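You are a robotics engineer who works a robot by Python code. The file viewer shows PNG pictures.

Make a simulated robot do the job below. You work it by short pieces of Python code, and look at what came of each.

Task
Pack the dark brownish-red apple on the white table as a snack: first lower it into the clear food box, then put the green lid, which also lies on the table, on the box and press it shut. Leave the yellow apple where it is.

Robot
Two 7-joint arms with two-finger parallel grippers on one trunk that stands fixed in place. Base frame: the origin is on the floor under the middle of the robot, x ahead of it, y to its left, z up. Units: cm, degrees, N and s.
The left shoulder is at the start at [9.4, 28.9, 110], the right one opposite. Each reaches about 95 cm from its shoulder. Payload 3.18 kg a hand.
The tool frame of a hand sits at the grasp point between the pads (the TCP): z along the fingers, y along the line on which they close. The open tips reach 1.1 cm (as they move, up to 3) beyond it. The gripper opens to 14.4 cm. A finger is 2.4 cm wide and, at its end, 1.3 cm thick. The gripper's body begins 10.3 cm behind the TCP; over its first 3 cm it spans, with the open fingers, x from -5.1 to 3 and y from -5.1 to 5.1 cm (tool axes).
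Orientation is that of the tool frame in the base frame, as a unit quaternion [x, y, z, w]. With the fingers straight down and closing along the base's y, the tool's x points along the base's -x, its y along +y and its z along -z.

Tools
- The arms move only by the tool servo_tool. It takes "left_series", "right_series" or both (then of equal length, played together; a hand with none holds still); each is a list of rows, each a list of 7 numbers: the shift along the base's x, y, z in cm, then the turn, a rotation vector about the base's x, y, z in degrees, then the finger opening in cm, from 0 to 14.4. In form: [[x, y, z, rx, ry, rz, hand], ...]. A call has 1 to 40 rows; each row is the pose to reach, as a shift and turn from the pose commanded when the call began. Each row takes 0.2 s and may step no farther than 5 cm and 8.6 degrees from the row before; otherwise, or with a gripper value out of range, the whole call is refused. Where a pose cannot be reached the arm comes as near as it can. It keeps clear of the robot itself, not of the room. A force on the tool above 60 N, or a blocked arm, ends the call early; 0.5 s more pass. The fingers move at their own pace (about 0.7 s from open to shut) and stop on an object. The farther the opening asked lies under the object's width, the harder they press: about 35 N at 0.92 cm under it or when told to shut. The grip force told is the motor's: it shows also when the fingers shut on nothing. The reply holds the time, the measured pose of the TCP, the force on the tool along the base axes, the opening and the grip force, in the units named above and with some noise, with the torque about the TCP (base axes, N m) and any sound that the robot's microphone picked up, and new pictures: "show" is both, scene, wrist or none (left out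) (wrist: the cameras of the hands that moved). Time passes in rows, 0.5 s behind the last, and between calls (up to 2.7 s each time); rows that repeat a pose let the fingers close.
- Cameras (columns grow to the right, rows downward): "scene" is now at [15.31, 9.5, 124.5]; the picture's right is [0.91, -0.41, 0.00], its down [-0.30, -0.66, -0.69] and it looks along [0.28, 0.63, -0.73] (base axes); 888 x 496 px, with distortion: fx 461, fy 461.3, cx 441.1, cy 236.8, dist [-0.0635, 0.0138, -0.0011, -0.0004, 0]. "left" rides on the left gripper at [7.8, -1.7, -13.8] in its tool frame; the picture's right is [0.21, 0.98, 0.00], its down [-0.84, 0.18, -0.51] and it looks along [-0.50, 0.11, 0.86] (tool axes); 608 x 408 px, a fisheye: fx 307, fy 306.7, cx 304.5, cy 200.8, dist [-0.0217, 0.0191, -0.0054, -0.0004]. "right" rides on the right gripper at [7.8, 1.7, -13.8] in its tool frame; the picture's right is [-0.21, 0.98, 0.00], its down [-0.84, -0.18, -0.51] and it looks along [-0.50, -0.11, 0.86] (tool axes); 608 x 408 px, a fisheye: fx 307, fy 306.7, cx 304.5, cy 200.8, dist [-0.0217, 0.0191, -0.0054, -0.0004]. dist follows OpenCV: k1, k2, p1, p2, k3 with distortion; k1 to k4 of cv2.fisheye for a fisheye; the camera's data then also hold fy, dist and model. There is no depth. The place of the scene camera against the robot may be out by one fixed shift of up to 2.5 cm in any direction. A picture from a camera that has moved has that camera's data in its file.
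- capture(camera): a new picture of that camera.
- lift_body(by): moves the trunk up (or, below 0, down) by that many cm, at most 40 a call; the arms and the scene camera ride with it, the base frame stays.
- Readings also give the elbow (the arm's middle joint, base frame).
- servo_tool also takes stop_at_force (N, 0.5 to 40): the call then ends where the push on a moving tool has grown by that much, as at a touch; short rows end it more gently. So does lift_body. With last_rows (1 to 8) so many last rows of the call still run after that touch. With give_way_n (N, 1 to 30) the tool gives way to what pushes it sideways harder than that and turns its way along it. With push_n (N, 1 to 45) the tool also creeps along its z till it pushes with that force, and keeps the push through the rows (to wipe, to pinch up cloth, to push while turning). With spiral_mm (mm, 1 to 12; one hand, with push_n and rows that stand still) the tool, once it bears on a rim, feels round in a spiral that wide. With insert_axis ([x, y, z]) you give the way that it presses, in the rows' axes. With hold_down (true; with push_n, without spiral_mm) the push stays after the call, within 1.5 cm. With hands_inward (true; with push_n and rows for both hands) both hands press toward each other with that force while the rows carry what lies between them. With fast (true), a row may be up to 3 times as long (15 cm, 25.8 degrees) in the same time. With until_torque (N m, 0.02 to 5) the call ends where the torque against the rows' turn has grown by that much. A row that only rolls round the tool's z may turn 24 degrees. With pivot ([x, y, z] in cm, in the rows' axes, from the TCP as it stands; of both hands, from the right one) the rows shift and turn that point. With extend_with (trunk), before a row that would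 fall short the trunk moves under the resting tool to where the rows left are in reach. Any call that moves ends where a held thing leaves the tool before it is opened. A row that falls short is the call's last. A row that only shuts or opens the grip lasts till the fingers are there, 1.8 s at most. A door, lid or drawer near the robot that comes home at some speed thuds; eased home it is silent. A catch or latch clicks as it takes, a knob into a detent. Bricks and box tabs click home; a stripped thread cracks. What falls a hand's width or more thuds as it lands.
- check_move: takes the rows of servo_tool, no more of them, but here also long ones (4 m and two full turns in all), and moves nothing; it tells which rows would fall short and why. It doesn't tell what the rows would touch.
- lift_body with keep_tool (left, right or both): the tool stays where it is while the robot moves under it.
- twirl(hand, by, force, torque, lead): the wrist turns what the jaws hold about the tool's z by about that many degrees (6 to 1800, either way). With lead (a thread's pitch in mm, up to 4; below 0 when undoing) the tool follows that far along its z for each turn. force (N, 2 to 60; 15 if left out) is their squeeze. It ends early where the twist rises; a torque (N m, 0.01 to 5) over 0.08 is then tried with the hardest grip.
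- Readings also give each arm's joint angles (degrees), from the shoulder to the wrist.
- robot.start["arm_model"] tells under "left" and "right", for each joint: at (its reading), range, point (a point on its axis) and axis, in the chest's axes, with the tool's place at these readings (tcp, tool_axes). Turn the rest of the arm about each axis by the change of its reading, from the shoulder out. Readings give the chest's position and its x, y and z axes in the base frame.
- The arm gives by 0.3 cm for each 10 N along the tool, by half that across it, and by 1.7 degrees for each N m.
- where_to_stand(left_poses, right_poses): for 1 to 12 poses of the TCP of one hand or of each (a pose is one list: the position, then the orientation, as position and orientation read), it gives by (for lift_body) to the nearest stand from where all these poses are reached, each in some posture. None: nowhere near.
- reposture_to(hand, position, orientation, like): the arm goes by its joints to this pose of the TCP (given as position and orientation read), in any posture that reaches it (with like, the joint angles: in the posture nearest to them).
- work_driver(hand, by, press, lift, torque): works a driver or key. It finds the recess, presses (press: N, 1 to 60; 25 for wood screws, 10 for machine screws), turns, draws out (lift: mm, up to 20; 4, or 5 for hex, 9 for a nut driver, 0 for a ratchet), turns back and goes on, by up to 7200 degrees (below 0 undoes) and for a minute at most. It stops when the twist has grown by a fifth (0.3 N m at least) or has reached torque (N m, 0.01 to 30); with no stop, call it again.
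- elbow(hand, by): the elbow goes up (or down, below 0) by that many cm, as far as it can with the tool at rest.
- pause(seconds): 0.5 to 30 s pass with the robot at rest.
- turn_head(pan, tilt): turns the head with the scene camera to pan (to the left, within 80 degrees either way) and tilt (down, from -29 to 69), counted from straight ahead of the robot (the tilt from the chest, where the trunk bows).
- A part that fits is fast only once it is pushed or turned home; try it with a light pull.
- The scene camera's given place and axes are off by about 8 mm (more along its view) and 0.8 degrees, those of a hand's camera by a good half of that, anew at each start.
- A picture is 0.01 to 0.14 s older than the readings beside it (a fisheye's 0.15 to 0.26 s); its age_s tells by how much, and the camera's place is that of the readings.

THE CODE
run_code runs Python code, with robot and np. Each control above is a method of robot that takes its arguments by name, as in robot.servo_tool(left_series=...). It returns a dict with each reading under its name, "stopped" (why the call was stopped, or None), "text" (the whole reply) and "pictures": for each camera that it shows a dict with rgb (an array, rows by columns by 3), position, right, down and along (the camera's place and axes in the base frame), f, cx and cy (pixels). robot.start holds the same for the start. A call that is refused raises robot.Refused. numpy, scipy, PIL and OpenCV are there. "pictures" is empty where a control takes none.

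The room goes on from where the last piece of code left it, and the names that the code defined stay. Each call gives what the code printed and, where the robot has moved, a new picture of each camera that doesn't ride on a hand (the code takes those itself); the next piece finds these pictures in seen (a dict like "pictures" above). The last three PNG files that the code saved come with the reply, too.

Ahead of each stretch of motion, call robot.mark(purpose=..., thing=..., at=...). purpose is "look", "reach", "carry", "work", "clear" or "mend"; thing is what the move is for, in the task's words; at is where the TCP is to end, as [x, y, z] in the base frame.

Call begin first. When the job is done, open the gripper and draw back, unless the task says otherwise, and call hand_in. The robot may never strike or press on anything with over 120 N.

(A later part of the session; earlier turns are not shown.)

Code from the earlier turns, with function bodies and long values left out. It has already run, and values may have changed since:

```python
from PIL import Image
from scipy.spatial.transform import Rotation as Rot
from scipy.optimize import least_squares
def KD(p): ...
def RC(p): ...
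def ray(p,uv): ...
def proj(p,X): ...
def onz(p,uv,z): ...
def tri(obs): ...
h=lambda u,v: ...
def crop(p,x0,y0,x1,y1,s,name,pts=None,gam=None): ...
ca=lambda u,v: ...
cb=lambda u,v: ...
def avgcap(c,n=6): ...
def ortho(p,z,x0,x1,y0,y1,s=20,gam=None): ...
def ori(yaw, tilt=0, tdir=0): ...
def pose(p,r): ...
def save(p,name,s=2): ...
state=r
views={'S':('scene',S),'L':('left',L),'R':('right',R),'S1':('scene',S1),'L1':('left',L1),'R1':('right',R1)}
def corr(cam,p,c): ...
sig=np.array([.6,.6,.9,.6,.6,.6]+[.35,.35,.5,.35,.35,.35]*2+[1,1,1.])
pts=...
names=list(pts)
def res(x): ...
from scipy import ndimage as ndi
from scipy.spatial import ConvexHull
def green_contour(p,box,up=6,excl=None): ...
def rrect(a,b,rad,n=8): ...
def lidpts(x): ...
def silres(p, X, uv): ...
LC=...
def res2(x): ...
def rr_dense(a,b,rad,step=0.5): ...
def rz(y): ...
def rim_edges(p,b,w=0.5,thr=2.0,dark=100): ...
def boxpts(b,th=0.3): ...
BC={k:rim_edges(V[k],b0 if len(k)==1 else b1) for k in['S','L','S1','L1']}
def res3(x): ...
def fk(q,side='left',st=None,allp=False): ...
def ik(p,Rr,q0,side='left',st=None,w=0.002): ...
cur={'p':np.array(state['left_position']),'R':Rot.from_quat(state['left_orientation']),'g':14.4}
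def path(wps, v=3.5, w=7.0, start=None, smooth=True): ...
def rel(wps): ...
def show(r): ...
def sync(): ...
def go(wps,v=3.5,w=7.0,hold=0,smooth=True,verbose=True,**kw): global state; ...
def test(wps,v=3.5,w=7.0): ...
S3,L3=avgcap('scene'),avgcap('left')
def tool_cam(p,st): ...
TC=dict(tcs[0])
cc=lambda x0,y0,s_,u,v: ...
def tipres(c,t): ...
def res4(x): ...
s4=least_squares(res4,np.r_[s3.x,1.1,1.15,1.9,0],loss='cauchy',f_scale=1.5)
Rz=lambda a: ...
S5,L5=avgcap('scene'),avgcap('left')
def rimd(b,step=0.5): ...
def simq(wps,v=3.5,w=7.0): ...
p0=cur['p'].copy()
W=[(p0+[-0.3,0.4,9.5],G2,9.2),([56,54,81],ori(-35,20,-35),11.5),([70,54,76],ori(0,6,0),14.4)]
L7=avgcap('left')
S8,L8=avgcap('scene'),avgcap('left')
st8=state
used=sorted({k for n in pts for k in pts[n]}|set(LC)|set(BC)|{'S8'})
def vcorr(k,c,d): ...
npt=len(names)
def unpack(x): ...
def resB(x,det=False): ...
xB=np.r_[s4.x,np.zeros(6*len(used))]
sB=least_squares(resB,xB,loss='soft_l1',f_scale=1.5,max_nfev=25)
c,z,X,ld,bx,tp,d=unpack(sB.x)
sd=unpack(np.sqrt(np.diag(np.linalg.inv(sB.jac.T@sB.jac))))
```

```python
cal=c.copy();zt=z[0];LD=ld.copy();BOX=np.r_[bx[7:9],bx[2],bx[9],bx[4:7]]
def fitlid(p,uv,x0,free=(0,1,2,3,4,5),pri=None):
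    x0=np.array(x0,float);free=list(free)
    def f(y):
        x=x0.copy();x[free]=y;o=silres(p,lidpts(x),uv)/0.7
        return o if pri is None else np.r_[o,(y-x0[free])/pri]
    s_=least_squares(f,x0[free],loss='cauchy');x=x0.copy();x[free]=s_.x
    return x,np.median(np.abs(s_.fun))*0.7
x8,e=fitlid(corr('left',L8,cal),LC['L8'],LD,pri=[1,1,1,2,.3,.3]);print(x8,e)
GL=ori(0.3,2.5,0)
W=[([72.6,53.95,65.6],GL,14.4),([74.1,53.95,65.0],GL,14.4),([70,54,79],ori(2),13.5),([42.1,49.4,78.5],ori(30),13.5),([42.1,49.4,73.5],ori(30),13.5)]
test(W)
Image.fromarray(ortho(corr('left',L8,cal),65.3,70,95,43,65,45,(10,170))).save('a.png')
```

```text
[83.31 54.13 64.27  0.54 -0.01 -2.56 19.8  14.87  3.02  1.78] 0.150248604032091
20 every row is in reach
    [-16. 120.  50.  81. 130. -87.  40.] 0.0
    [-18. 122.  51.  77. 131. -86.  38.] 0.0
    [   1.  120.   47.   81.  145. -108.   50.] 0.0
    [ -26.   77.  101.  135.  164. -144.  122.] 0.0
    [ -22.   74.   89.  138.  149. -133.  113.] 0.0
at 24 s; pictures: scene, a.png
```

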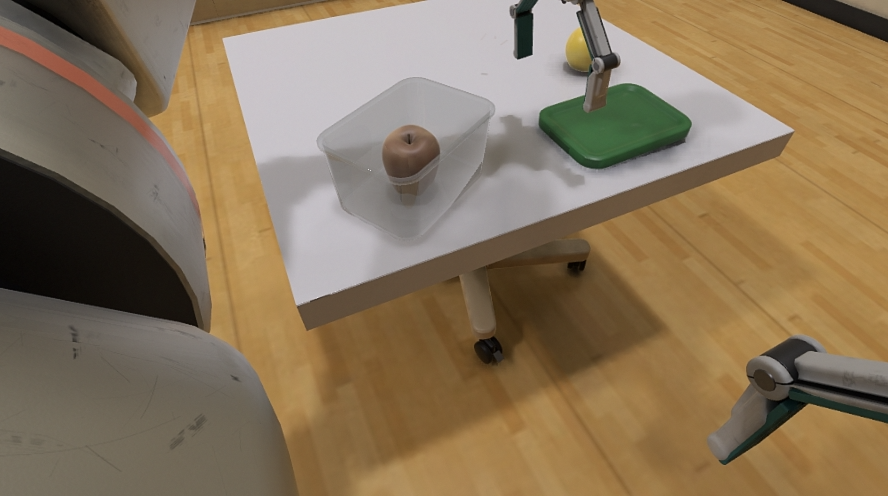

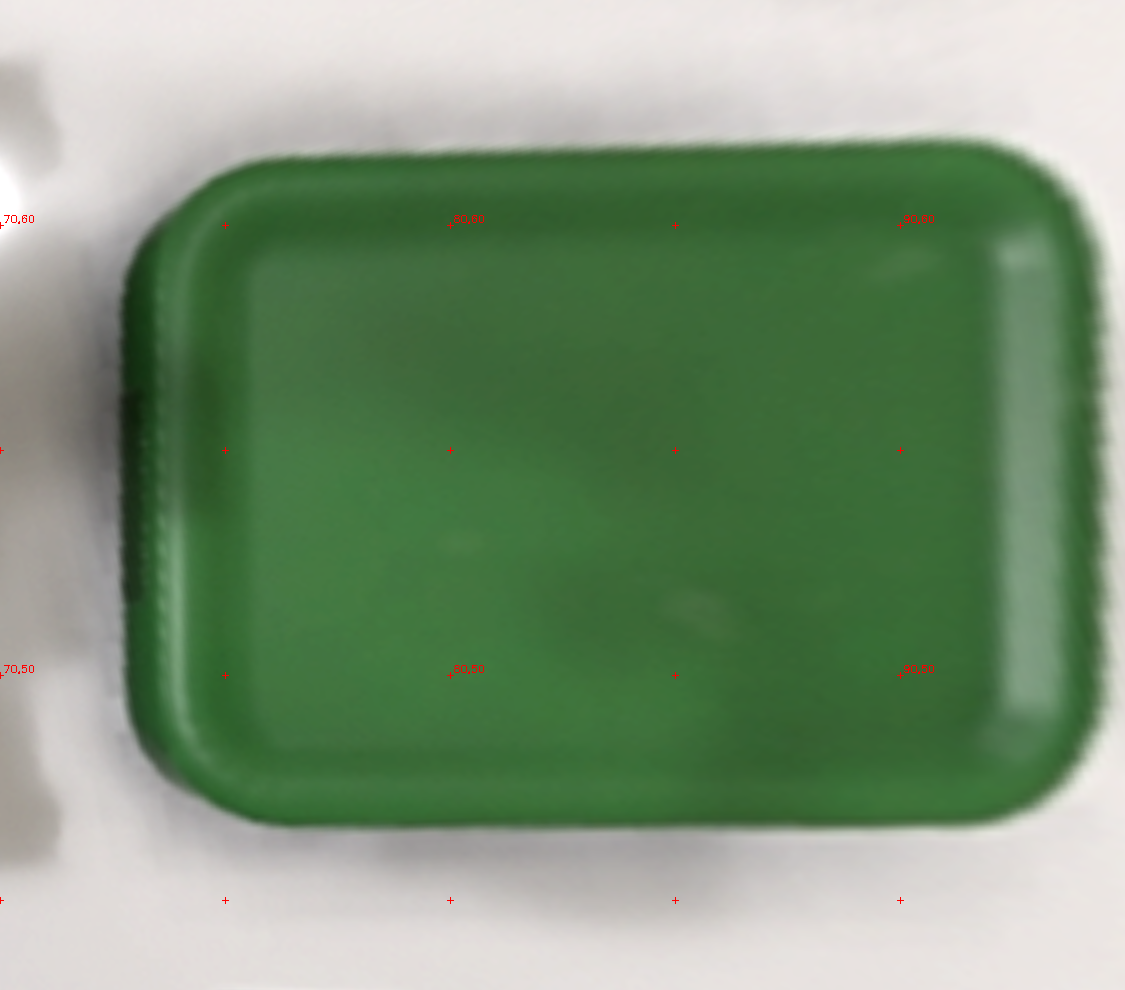

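```python
def go(wps,v=3.5,w=7.0,hold=0,smooth=True,verbose=True,gfun=None,**kw):
    global state
    rows=path(wps,v,w,smooth=smooth);rows+= [list(rows[-1]) for i in range(hold)]
    if gfun:
        for i,rw in enumerate(rows): rw[6]=gfun(i)
    ck=robot.check_move(left_series=rows)['text']
    if not ck.startswith('every row is in reach'): raise RuntimeError(ck)
    r=robot.servo_tool(left_series=rows,**kw);state=r
    if r['stopped'] or 'push_n' in kw or 'out of reach' in r['text']:
        sync();cur['g']=wps[-1][2]
    else: cur.update(p=np.array(wps[-1][0],float),R=wps[-1][1],g=wps[-1][2])
    if verbose: show(r)
    if 'out of reach' in r['text']: raise RuntimeError('short')
    return r
robot.mark(purpose="reach",thing="green lid",at=[74.2,54.05,65.0])
go([([72.6,54.05,65.5],GL,14.4)],v=2.2,gfun=lambda i:13.6 if i<2 else 14.4,hold=1)
S9,L9=avgcap('scene'),avgcap('left');st9=state
views['S9']=('scene',S9);views['L9']=('left',L9)
crop(L9,130,100,480,345,4,'a.png',gam=(0,180));crop(S9,500,20,720,200,6,'b.png',gam=(0,200))
```

```text
clock: 25.7
left_position: [72.65, 53.82, 65.51]
left_orientation: [-0.004, 1.0, -0.002, 0.022]
left_wrist_force: [-0.3, -0.8, 0.2]
left_ft_torque: [0.04, -0.01, -0.04]
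left_opening: 14.36
left_finger_force: 0.1
left_joint angles: [-15.7, 119.7, 50.1, 81.1, 130.1, -86.4, 40.1]
left_elbow: [39.04, 59.35, 98.34]
left joints allow a turn about the tool's z of: [220.0, -160.0]
chest position: [18.75, 0.0, 93.06]
err [ 0.05 -0.23  0.01] [-0.23 -0.02  0.15] stopped: None
at 26 s; pictures: scene, a.png, b.png
```

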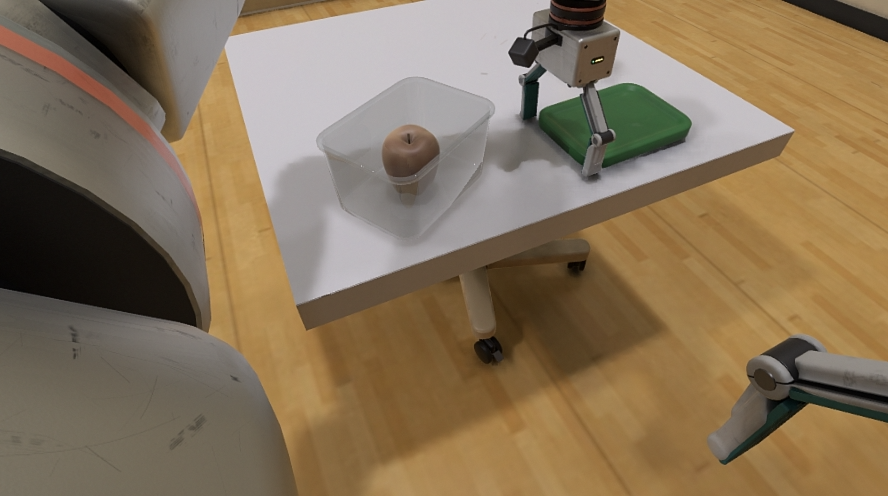

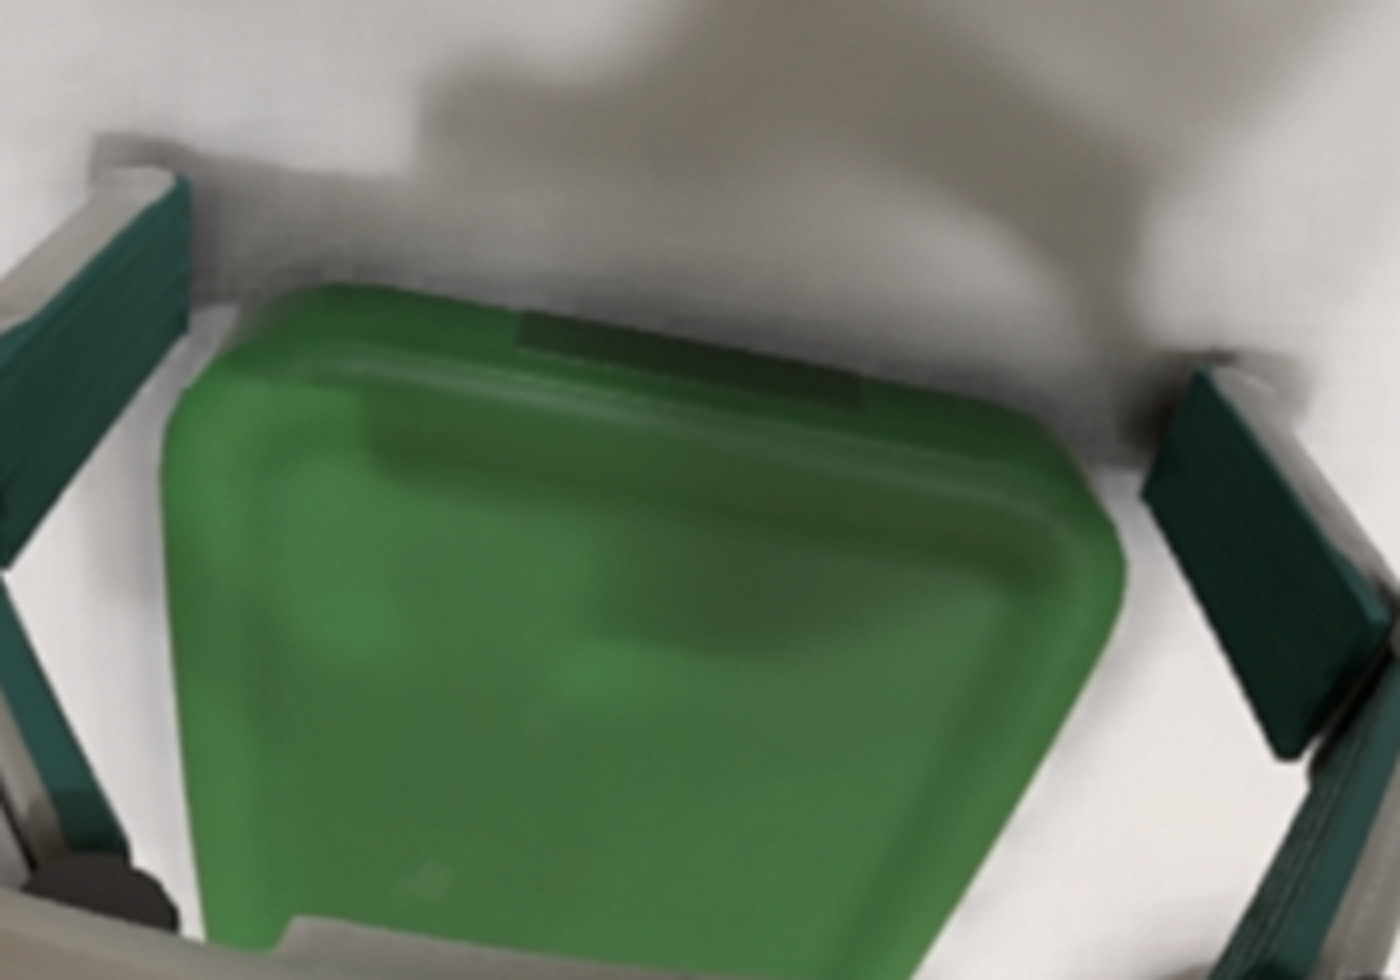

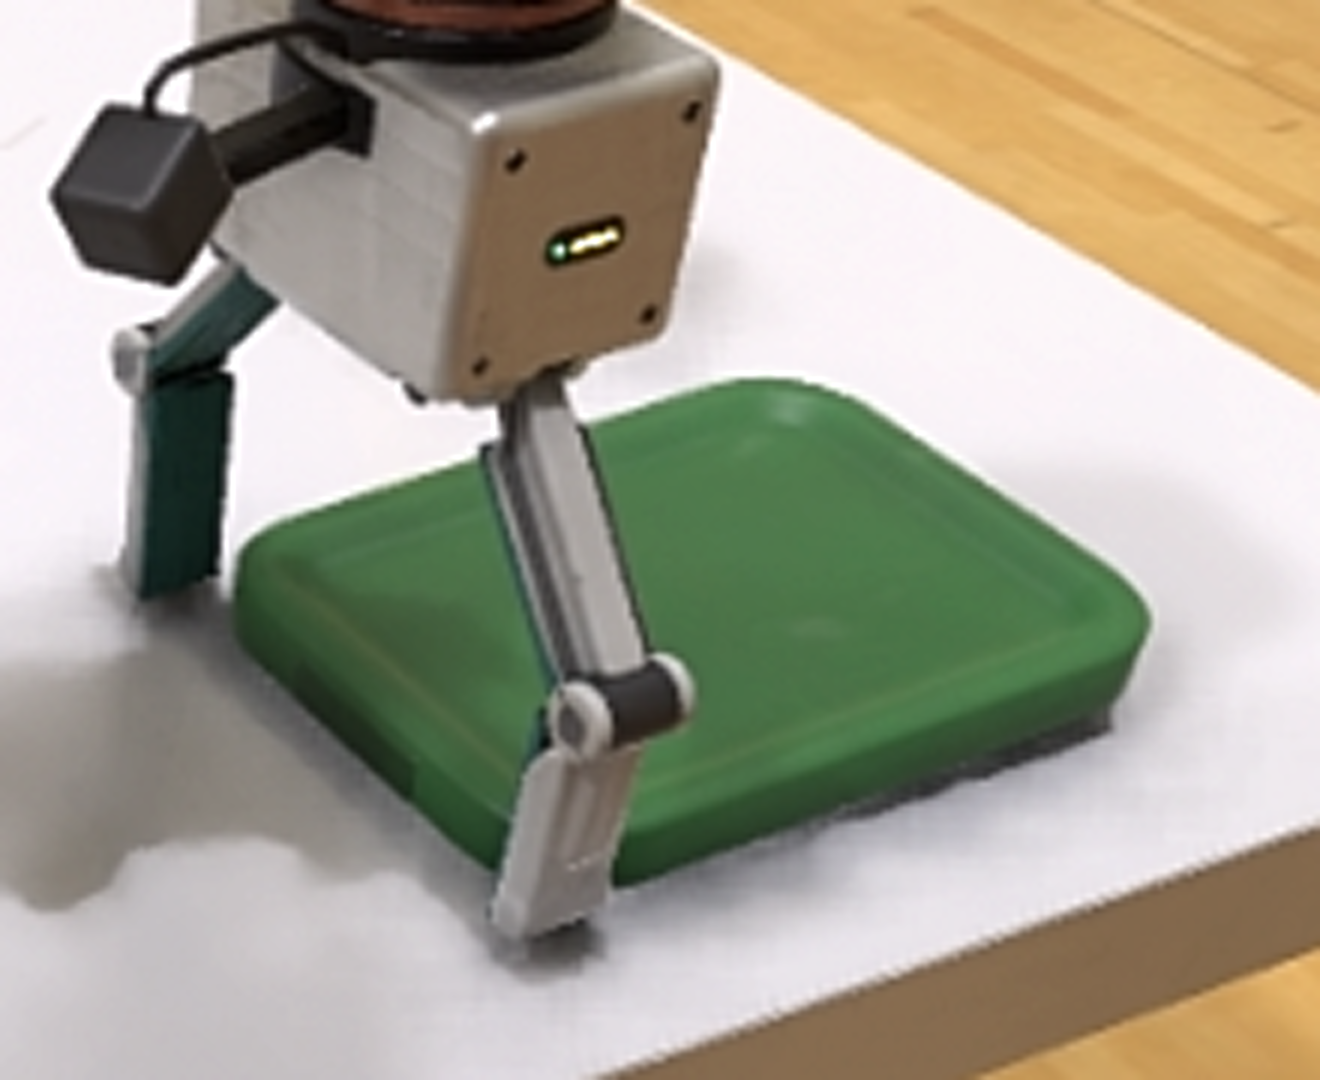

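```python
def flipcam(img):
    q=corr('left',TC,cal);q['rgb']=img['rgb']
    for k in['position','right','down','along']: q[k]=np.array(q[k])*[-1,1,-1]
    return q
def lid_edges(p,x,w=4,keep=None,step=3,thr=4):
    X=lidpts(x);Y=X-p['position'];a=Y.mean(0);a/=np.linalg.norm(a)
    e1=np.cross(a,[0.3,0.5,0.1]);e1/=np.linalg.norm(e1);e2=np.cross(a,e1)
    hv=ConvexHull(np.c_[Y@e1,Y@e2]/(Y@a)[:,None]).vertices;H=X[np.r_[hv,hv[0]]]
    D=np.vstack([np.linspace(H[i],H[i+1],20,endpoint=False) for i in range(len(hv))]);U=proj(p,D)
    d_=np.r_[0,np.cumsum(np.linalg.norm(np.diff(U,axis=0),axis=1))];t=np.arange(0,d_[-1],step)
    U=np.c_[np.interp(t,d_,U[:,0]),np.interp(t,d_,U[:,1])];T=np.roll(U,-1,0)-np.roll(U,1,0);T/=np.linalg.norm(T,axis=1)[:,None];N=np.c_[T[:,1],-T[:,0]]
    if ((U-U.mean(0))*N).sum()<0:N=-N
    im=p['rgb'].astype(float);g=ndi.gaussian_filter(im[...,0]+im[...,2]-1.2*im[...,1],0.6);ss=np.linspace(-w,w,16*w+1);out=[]
    for u,n in zip(U,N):
        if keep and not keep(u):continue
        if not(w<u[0]<im.shape[1]-w and w<u[1]<im.shape[0]-w):continue
        q=u+ss[:,None]*n;gr=np.gradient(ndi.map_coordinates(g,[q[:,1],q[:,0]],order=3))*8;k=np.argmax(gr)
        if 1<k<len(ss)-2 and gr[k]>thr: out.append(q[k])
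    return np.array(out),U
F9=flipcam(L9)
x0=LD.copy();x0[:6]=[10.6,0.25,-1.7,0,0,0]
for it in range(2):
    uv,U=lid_edges(F9,x0,keep=lambda u:u[1]<328);x9,e=fitlid(F9,uv,x0,pri=[1,1,1,2,.3,.3]);print(x9,e);x0[:4]=x9[:4]
print(fitlid(F9,uv,x9,free=(0,1,2,3,4,5,8,9),pri=[1,1,1,2,1,1,1,1]))
crop(F9,130,100,480,345,4,'a.png',gam=(0,180),pts=np.vstack([lid_edges(F9,x9)[1],proj(F9,[[a,b,z_] for a in(-1.19,1.19) for b in(-7.22,7.22) for z_ in(-1.05,0,1,2)])]))
```

```text
[10.57  0.22 -2.18 -0.46 -0.11  0.   19.8  14.87  3.02  1.78] 0.22374076006078283
[10.43  0.08 -1.97 -0.95  0.03 -1.05 19.8  14.87  3.02  1.78] 0.23340533815336637
(array([10.66, -0.03, -2.18, -2.25, -2.94, -2.59, 19.8 , 14.87,  2.82,
        2.37]), np.float64(0.23653116071913))
at 26 s; pictures: a.png
```

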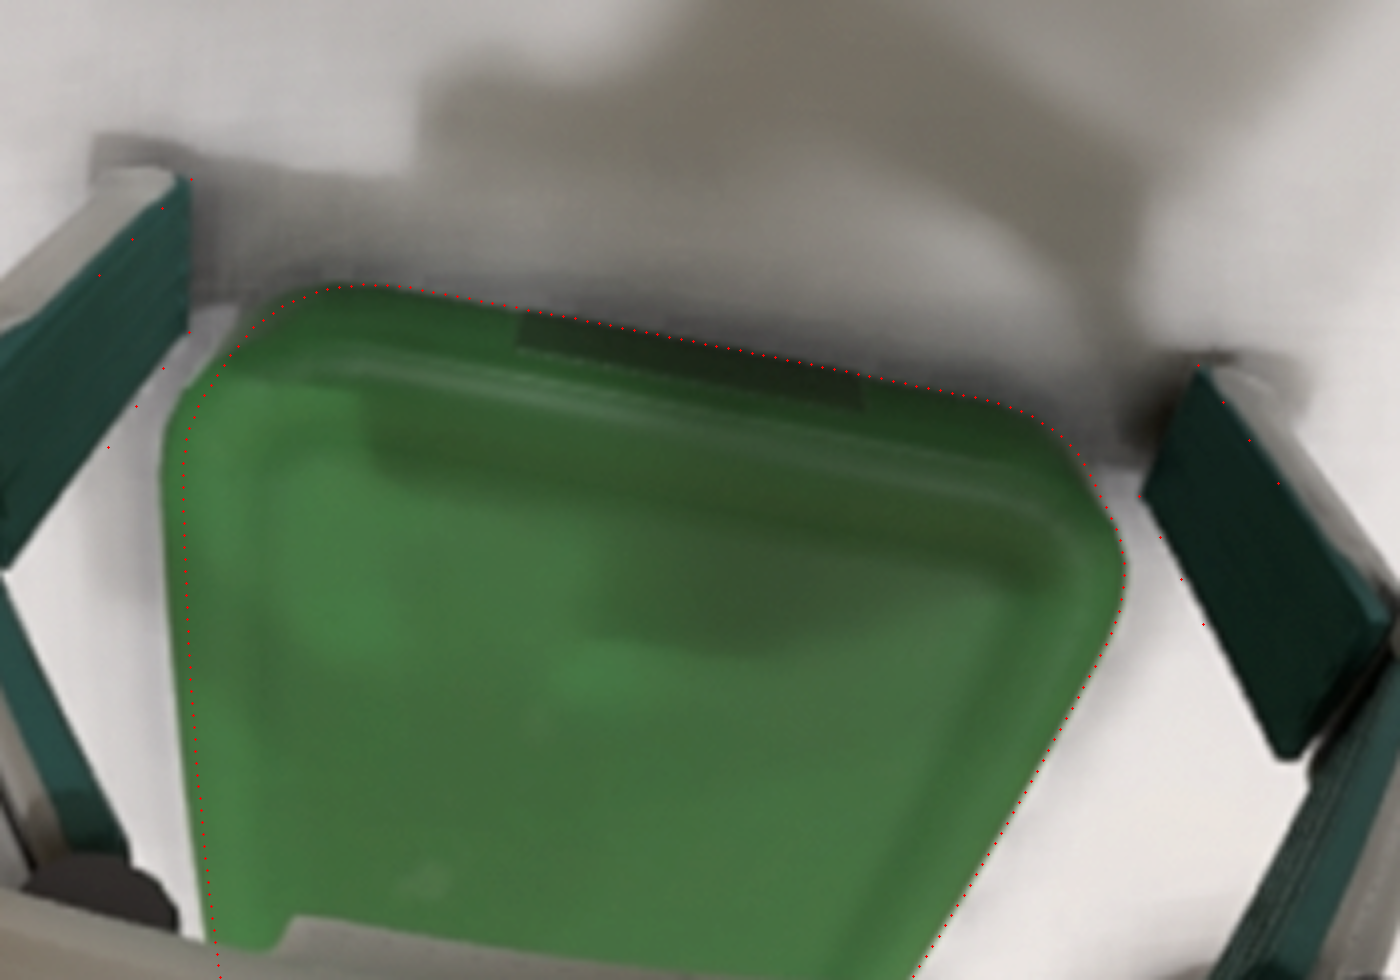

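```python
x0=LD.copy();x0[:6]=[10.4,-0.1,-1.6,0,0,0]
for w_ in(8,4,3):
    uv,U=lid_edges(F9,x0,w=w_,keep=lambda u:u[1]<328);x9,e=fitlid(F9,uv,x0,pri=[1,1,1,2,.3,.3]);print(x9,e,len(uv));x0[:4]=x9[:4]
print(fitlid(F9,uv,x9,free=(0,1,2,3,4,5,8,9),pri=[1,1,1,2,1,1,1,1]))
LC['L9']=uv
crop(F9,130,100,480,345,4,'a.png',gam=(0,180),pts=np.vstack([lid_edges(F9,x9)[1],proj(F9,[[a,b,z_] for a in(-1.19,1.19) for b in(-7.22,7.22) for z_ in(-1.05,0,1,2)])]))
for a in[(519,311),(865,376)]: print(onz(F9,cc(130,100,4,*a),x9[2]))
for a in[(12,568),(1280,760),(188,330),(1139,496)]:
    d_=ray(F9,cc(130,100,4,*a));print(F9['position']+d_*(1.19-F9['position'][0])/d_[0])
```

```text
[10.21 -0.12 -1.7  -0.66  0.06 -0.18 19.8  14.87  3.02  1.78] 0.1731339016944242 165
[10.21 -0.12 -1.7  -0.65  0.07 -0.19 19.8  14.87  3.02  1.78] 0.1631470102801463 167
[10.21 -0.11 -1.7  -0.65  0.07 -0.2  19.8  14.87  3.02  1.78] 0.1597599978528554 168
(array([10.3 , -0.11, -1.87, -0.62,  0.05, -0.18, 19.8 , 14.87,  2.96,
        1.95]), np.float64(0.1842275874958916))
[ 0.3  -2.51 -1.7 ]
[ 0.35  2.55 -1.7 ]
[ 1.19 -7.4   4.48]
[1.19 7.45 4.55]
[ 1.19 -7.25 -1.1 ]
[ 1.19  7.21 -1.06]
at 26 s; pictures: a.png
```

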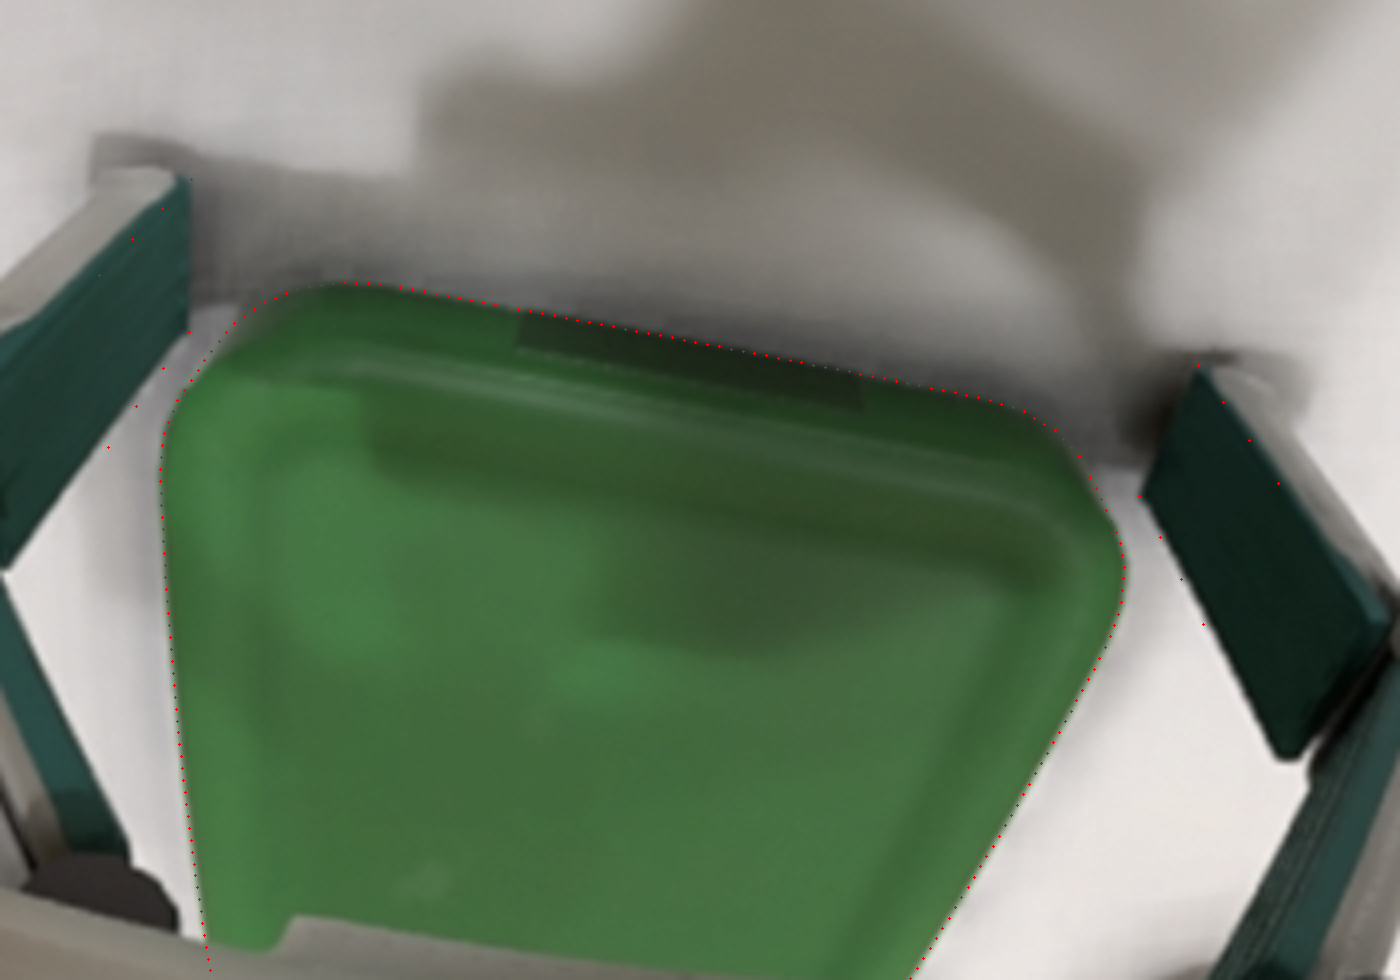

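```python
GL=ori(-0.2,2.5,0);PG=cur['p']+[1.35,-0.02,-0.47]
robot.mark(purpose="reach",thing="green lid",at=PG.tolist())
go([(cur['p']+[0.6,-0.02,-0.47],GL,14.4),(PG,GL,14.4)],v=0.4,smooth=False,stop_at_force=6)
La=avgcap('left',3)
go([(cur['p'],cur['R'],13.3)],hold=3,gfun=lambda i:[14.0,13.65,13.3,13.3][i])
Lb=avgcap('left',3);Sb=avgcap('scene',3)
def lid_in_hand(img,x0,keep=lambda u:u[1]<328 and not(u[1]<205 and u[0]<195) and not(205<u[1]<262 and u[0]>398),pri=[1,1,1,2,2,2]):
    F=flipcam(img);x=np.array(x0,float)
    for w_ in(8,5,3):
        uv,U=lid_edges(F,x,w=w_,keep=keep);x,e=fitlid(F,uv,x,pri=pri)
    return x,e,len(uv)
x0=LD.copy();x0[:6]=[9.2,0,-1.25,0,0,0]
xa=lid_in_hand(La,x0);xb=lid_in_hand(Lb,xa[0]);print(xa,xb)
crop(La,130,100,480,345,4,'a.png',gam=(0,180));crop(Lb,130,100,480,345,4,'b.png',gam=(0,180),pts=lid_edges(flipcam(Lb),xb[0])[1]);crop(Sb,500,20,720,200,6,'c.png',gam=(0,200))
```

```text
clock: 27.0
left_position: [74.1, 53.87, 65.02]
left_orientation: [-0.002, 1.0, -0.001, 0.023]
left_wrist_force: [-0.8, 0.0, 0.6]
left_ft_torque: [0.08, 0.04, 0.08]
left_opening: 14.36
left_finger_force: 0.4
left_joint angles: [-17.5, 122.1, 50.5, 77.8, 131.0, -85.6, 38.4]
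left_elbow: [40.51, 58.42, 98.12]
left joints allow a turn about the tool's z of: [220.0, -160.0]
chest position: [18.75, -0.01, 93.05]
err [ 0.15 -0.16 -0.01] [-0.13 -0.13  0.43] stopped: None
clock: 28.5
left_position: [74.1, 53.81, 65.49]
left_orientation: [-0.002, 1.0, 0.0, 0.022]
left_wrist_force: [-2.4, -1.2, 9.4]
left_mean force: [-1.41, -0.42, 6.0]
left_ft_torque: [-0.03, 0.15, 0.0]
left_opening: 13.44
left_finger_force: 4.6
left_joint angles: [-17.3, 122.3, 50.4, 77.5, 131.4, -86.1, 38.6]
left_elbow: [40.85, 58.3, 98.68]
left joints allow a turn about the tool's z of: [220.0, -160.0]
chest position: [18.85, -0.17, 92.98]
err [ 0.15 -0.22  0.46] [-0.01 -0.02  0.43] stopped: None
(array([ 9.08,  0.07, -1.17, -0.08,  0.35, -0.36, 19.8 , 14.87,  3.02,
        1.78]), np.float64(0.19149270286496642), 143) (array([ 8.95, -0.06, -1.48,  0.53,  0.74, -1.11, 19.8 , 14.87,  3.02,
        1.78]), np.float64(0.23975543200022503), 143)
at 29 s; pictures: scene, a.png, b.png, c.png
```

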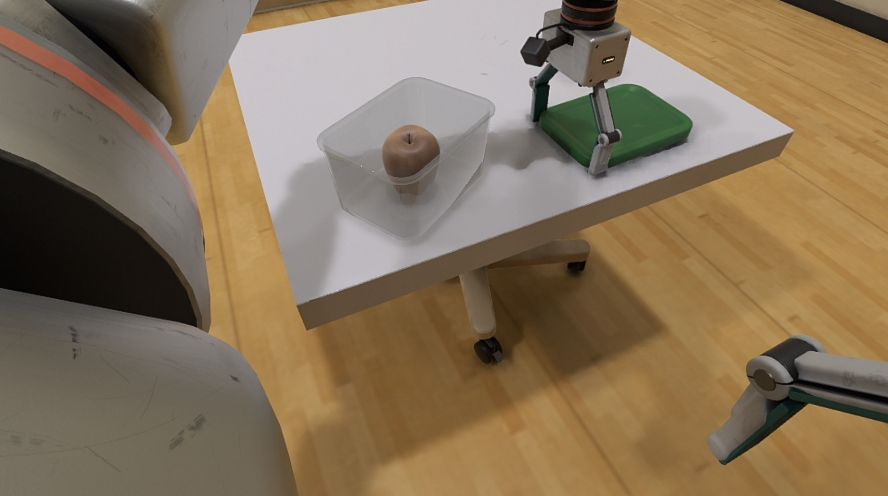

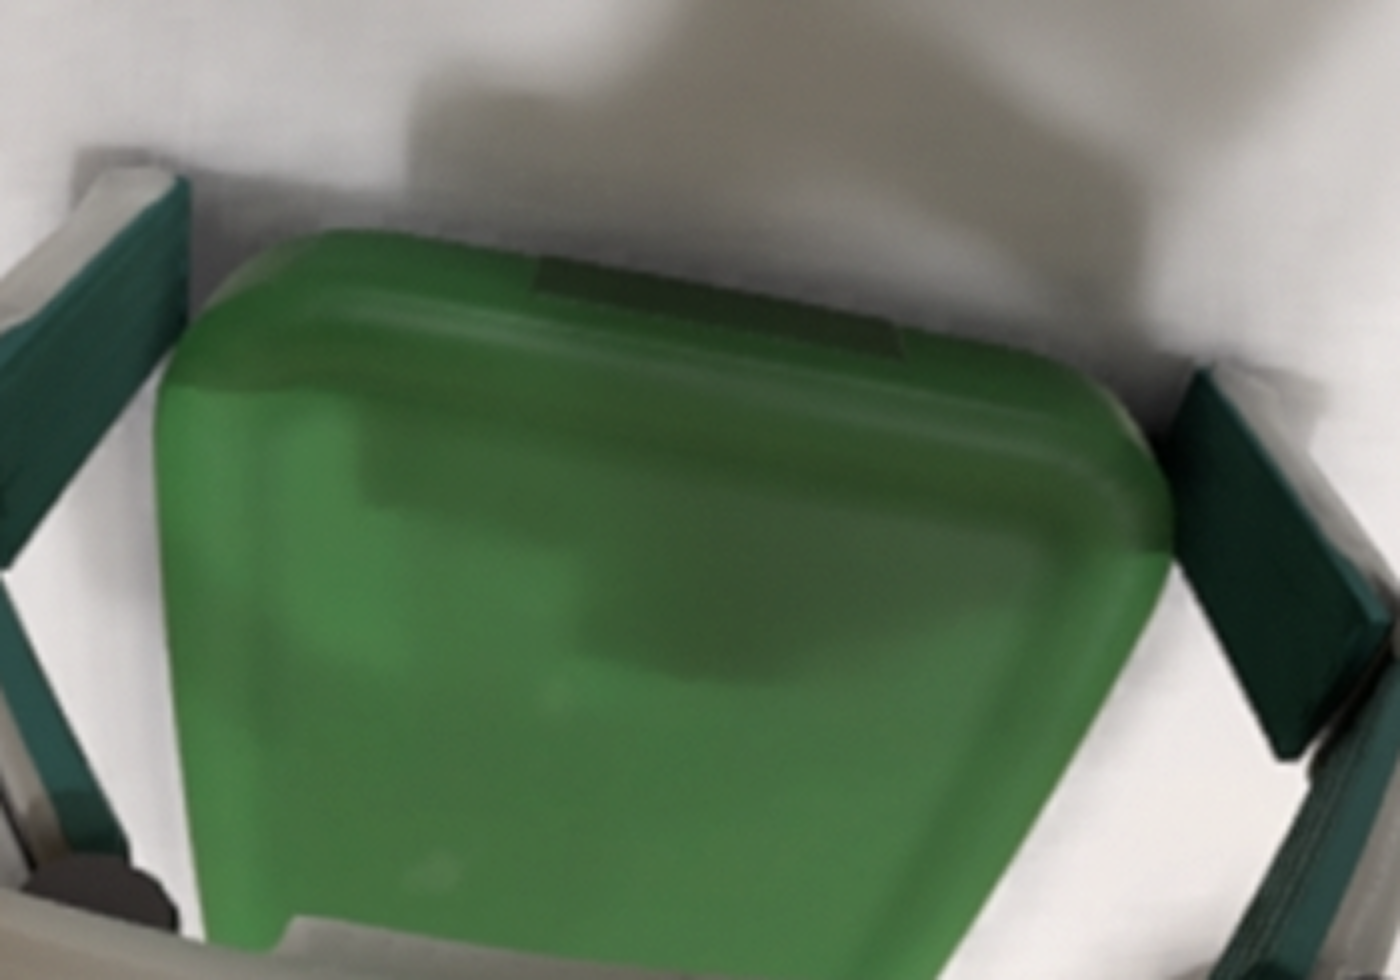

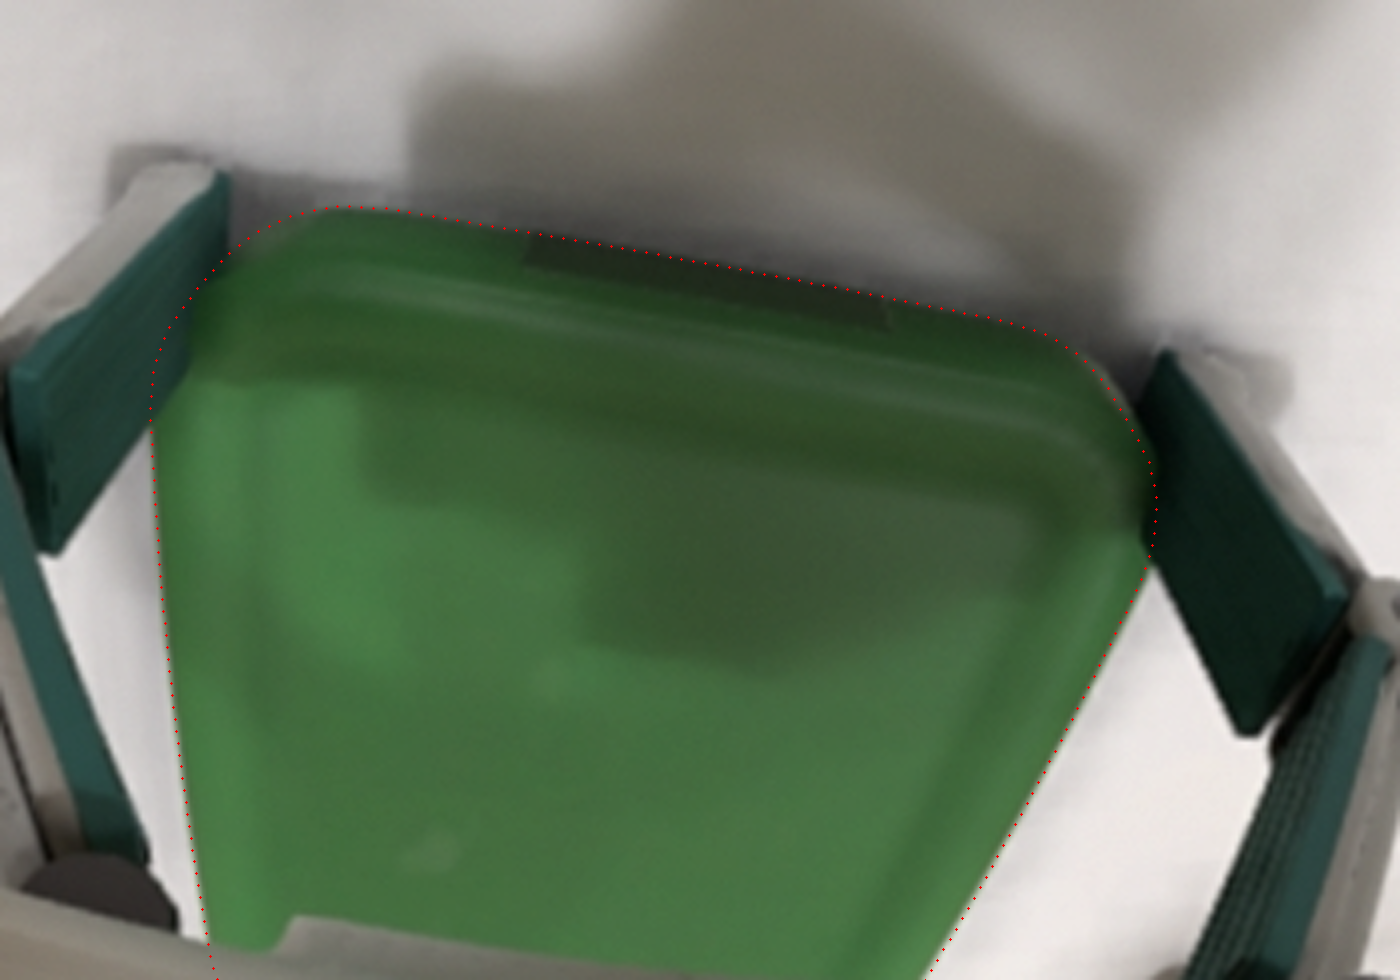

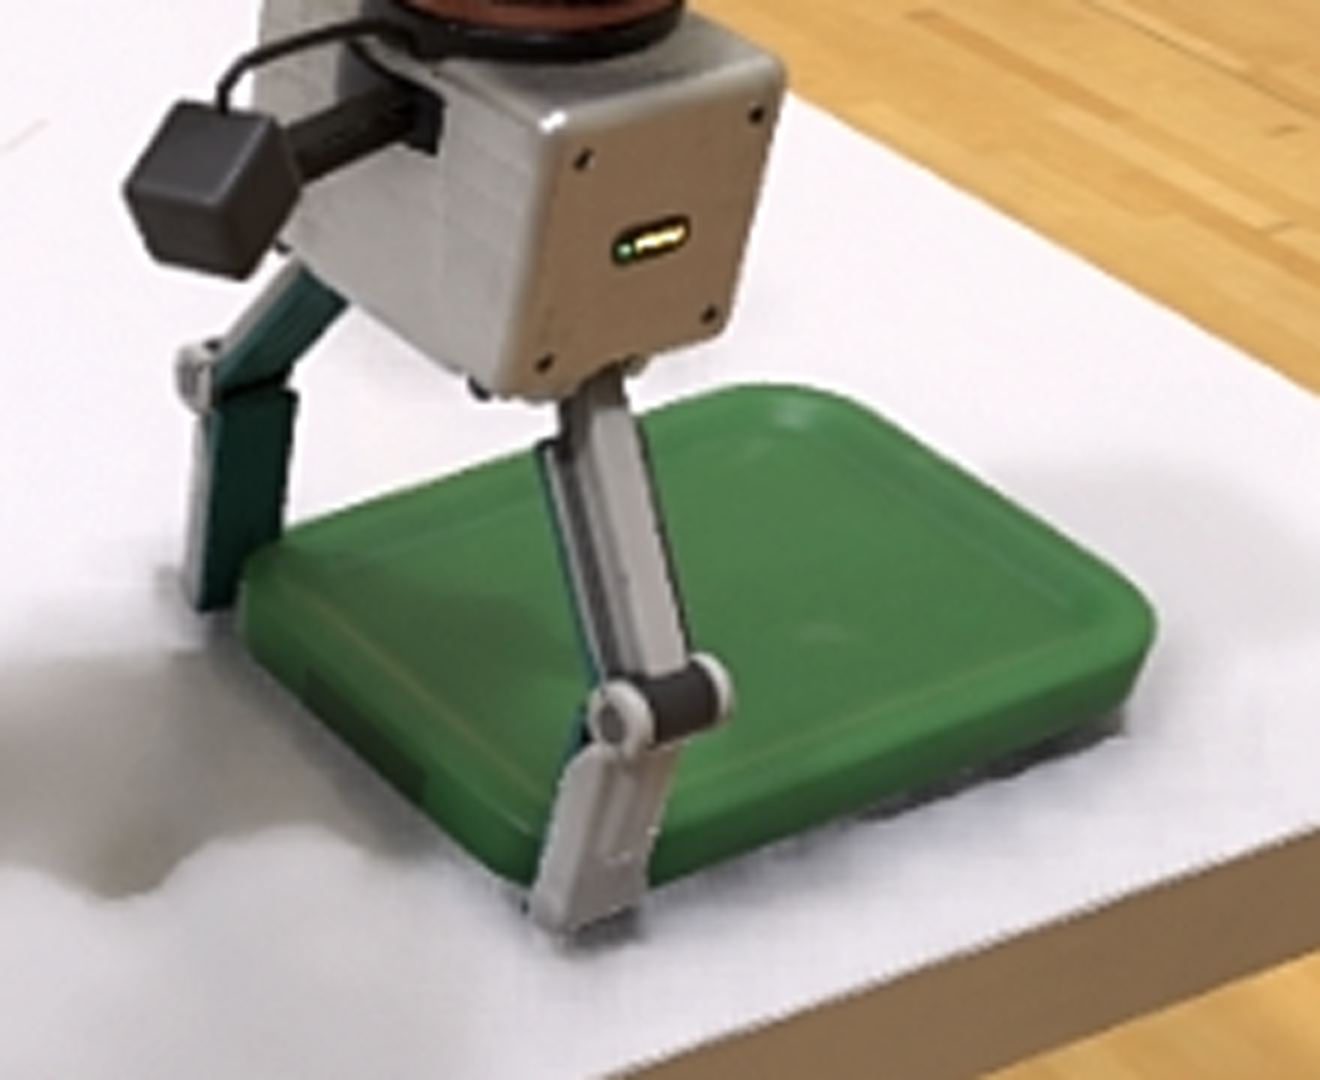

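```python
go([(cur['p']+[0,0,0.62],cur['R'],12.4)],hold=3,gfun=lambda i:[13.0,12.7,12.4,12.4][i])
Lc=avgcap('left',3);Sc=avgcap('scene',3)
xc=lid_in_hand(Lc,xb[0]);print(xc)
crop(Lc,130,100,480,345,4,'b.png',gam=(0,180),pts=lid_edges(flipcam(Lc),xc[0])[1]);crop(Sc,500,20,720,200,6,'c.png',gam=(0,200))
```

```text
clock: 30.2
left_position: [73.99, 53.77, 65.81]
left_orientation: [0.0, 1.0, -0.001, 0.019]
left_wrist_force: [-0.1, 0.2, 0.1]
left_mean force: [-0.04, -0.46, 3.71]
left_ft_torque: [-0.02, 0.0, -0.03]
left_opening: 12.41
left_finger_force: 0.3
left_joint angles: [-16.6, 122.3, 50.2, 77.6, 131.9, -86.8, 38.7]
left_elbow: [40.28, 58.32, 98.45]
left joints allow a turn about the tool's z of: [220.0, -160.0]
chest position: [18.81, 0.05, 92.91]
stopped in row 4 (left hand): the held thing left the tool; the commanded pose is now the measured one
err [0. 0. 0.] [0. 0. 0.] stopped: stopped in row 4 (left hand): the held thing left the tool; the commanded pose is now the measured one
(array([ 9.44, -0.01, -1.83,  1.38,  0.47, -1.01, 19.8 , 14.87,  3.02,
        1.78]), np.float64(0.23789030008055143), 136)
at 30 s; pictures: scene, b.png, c.png
```

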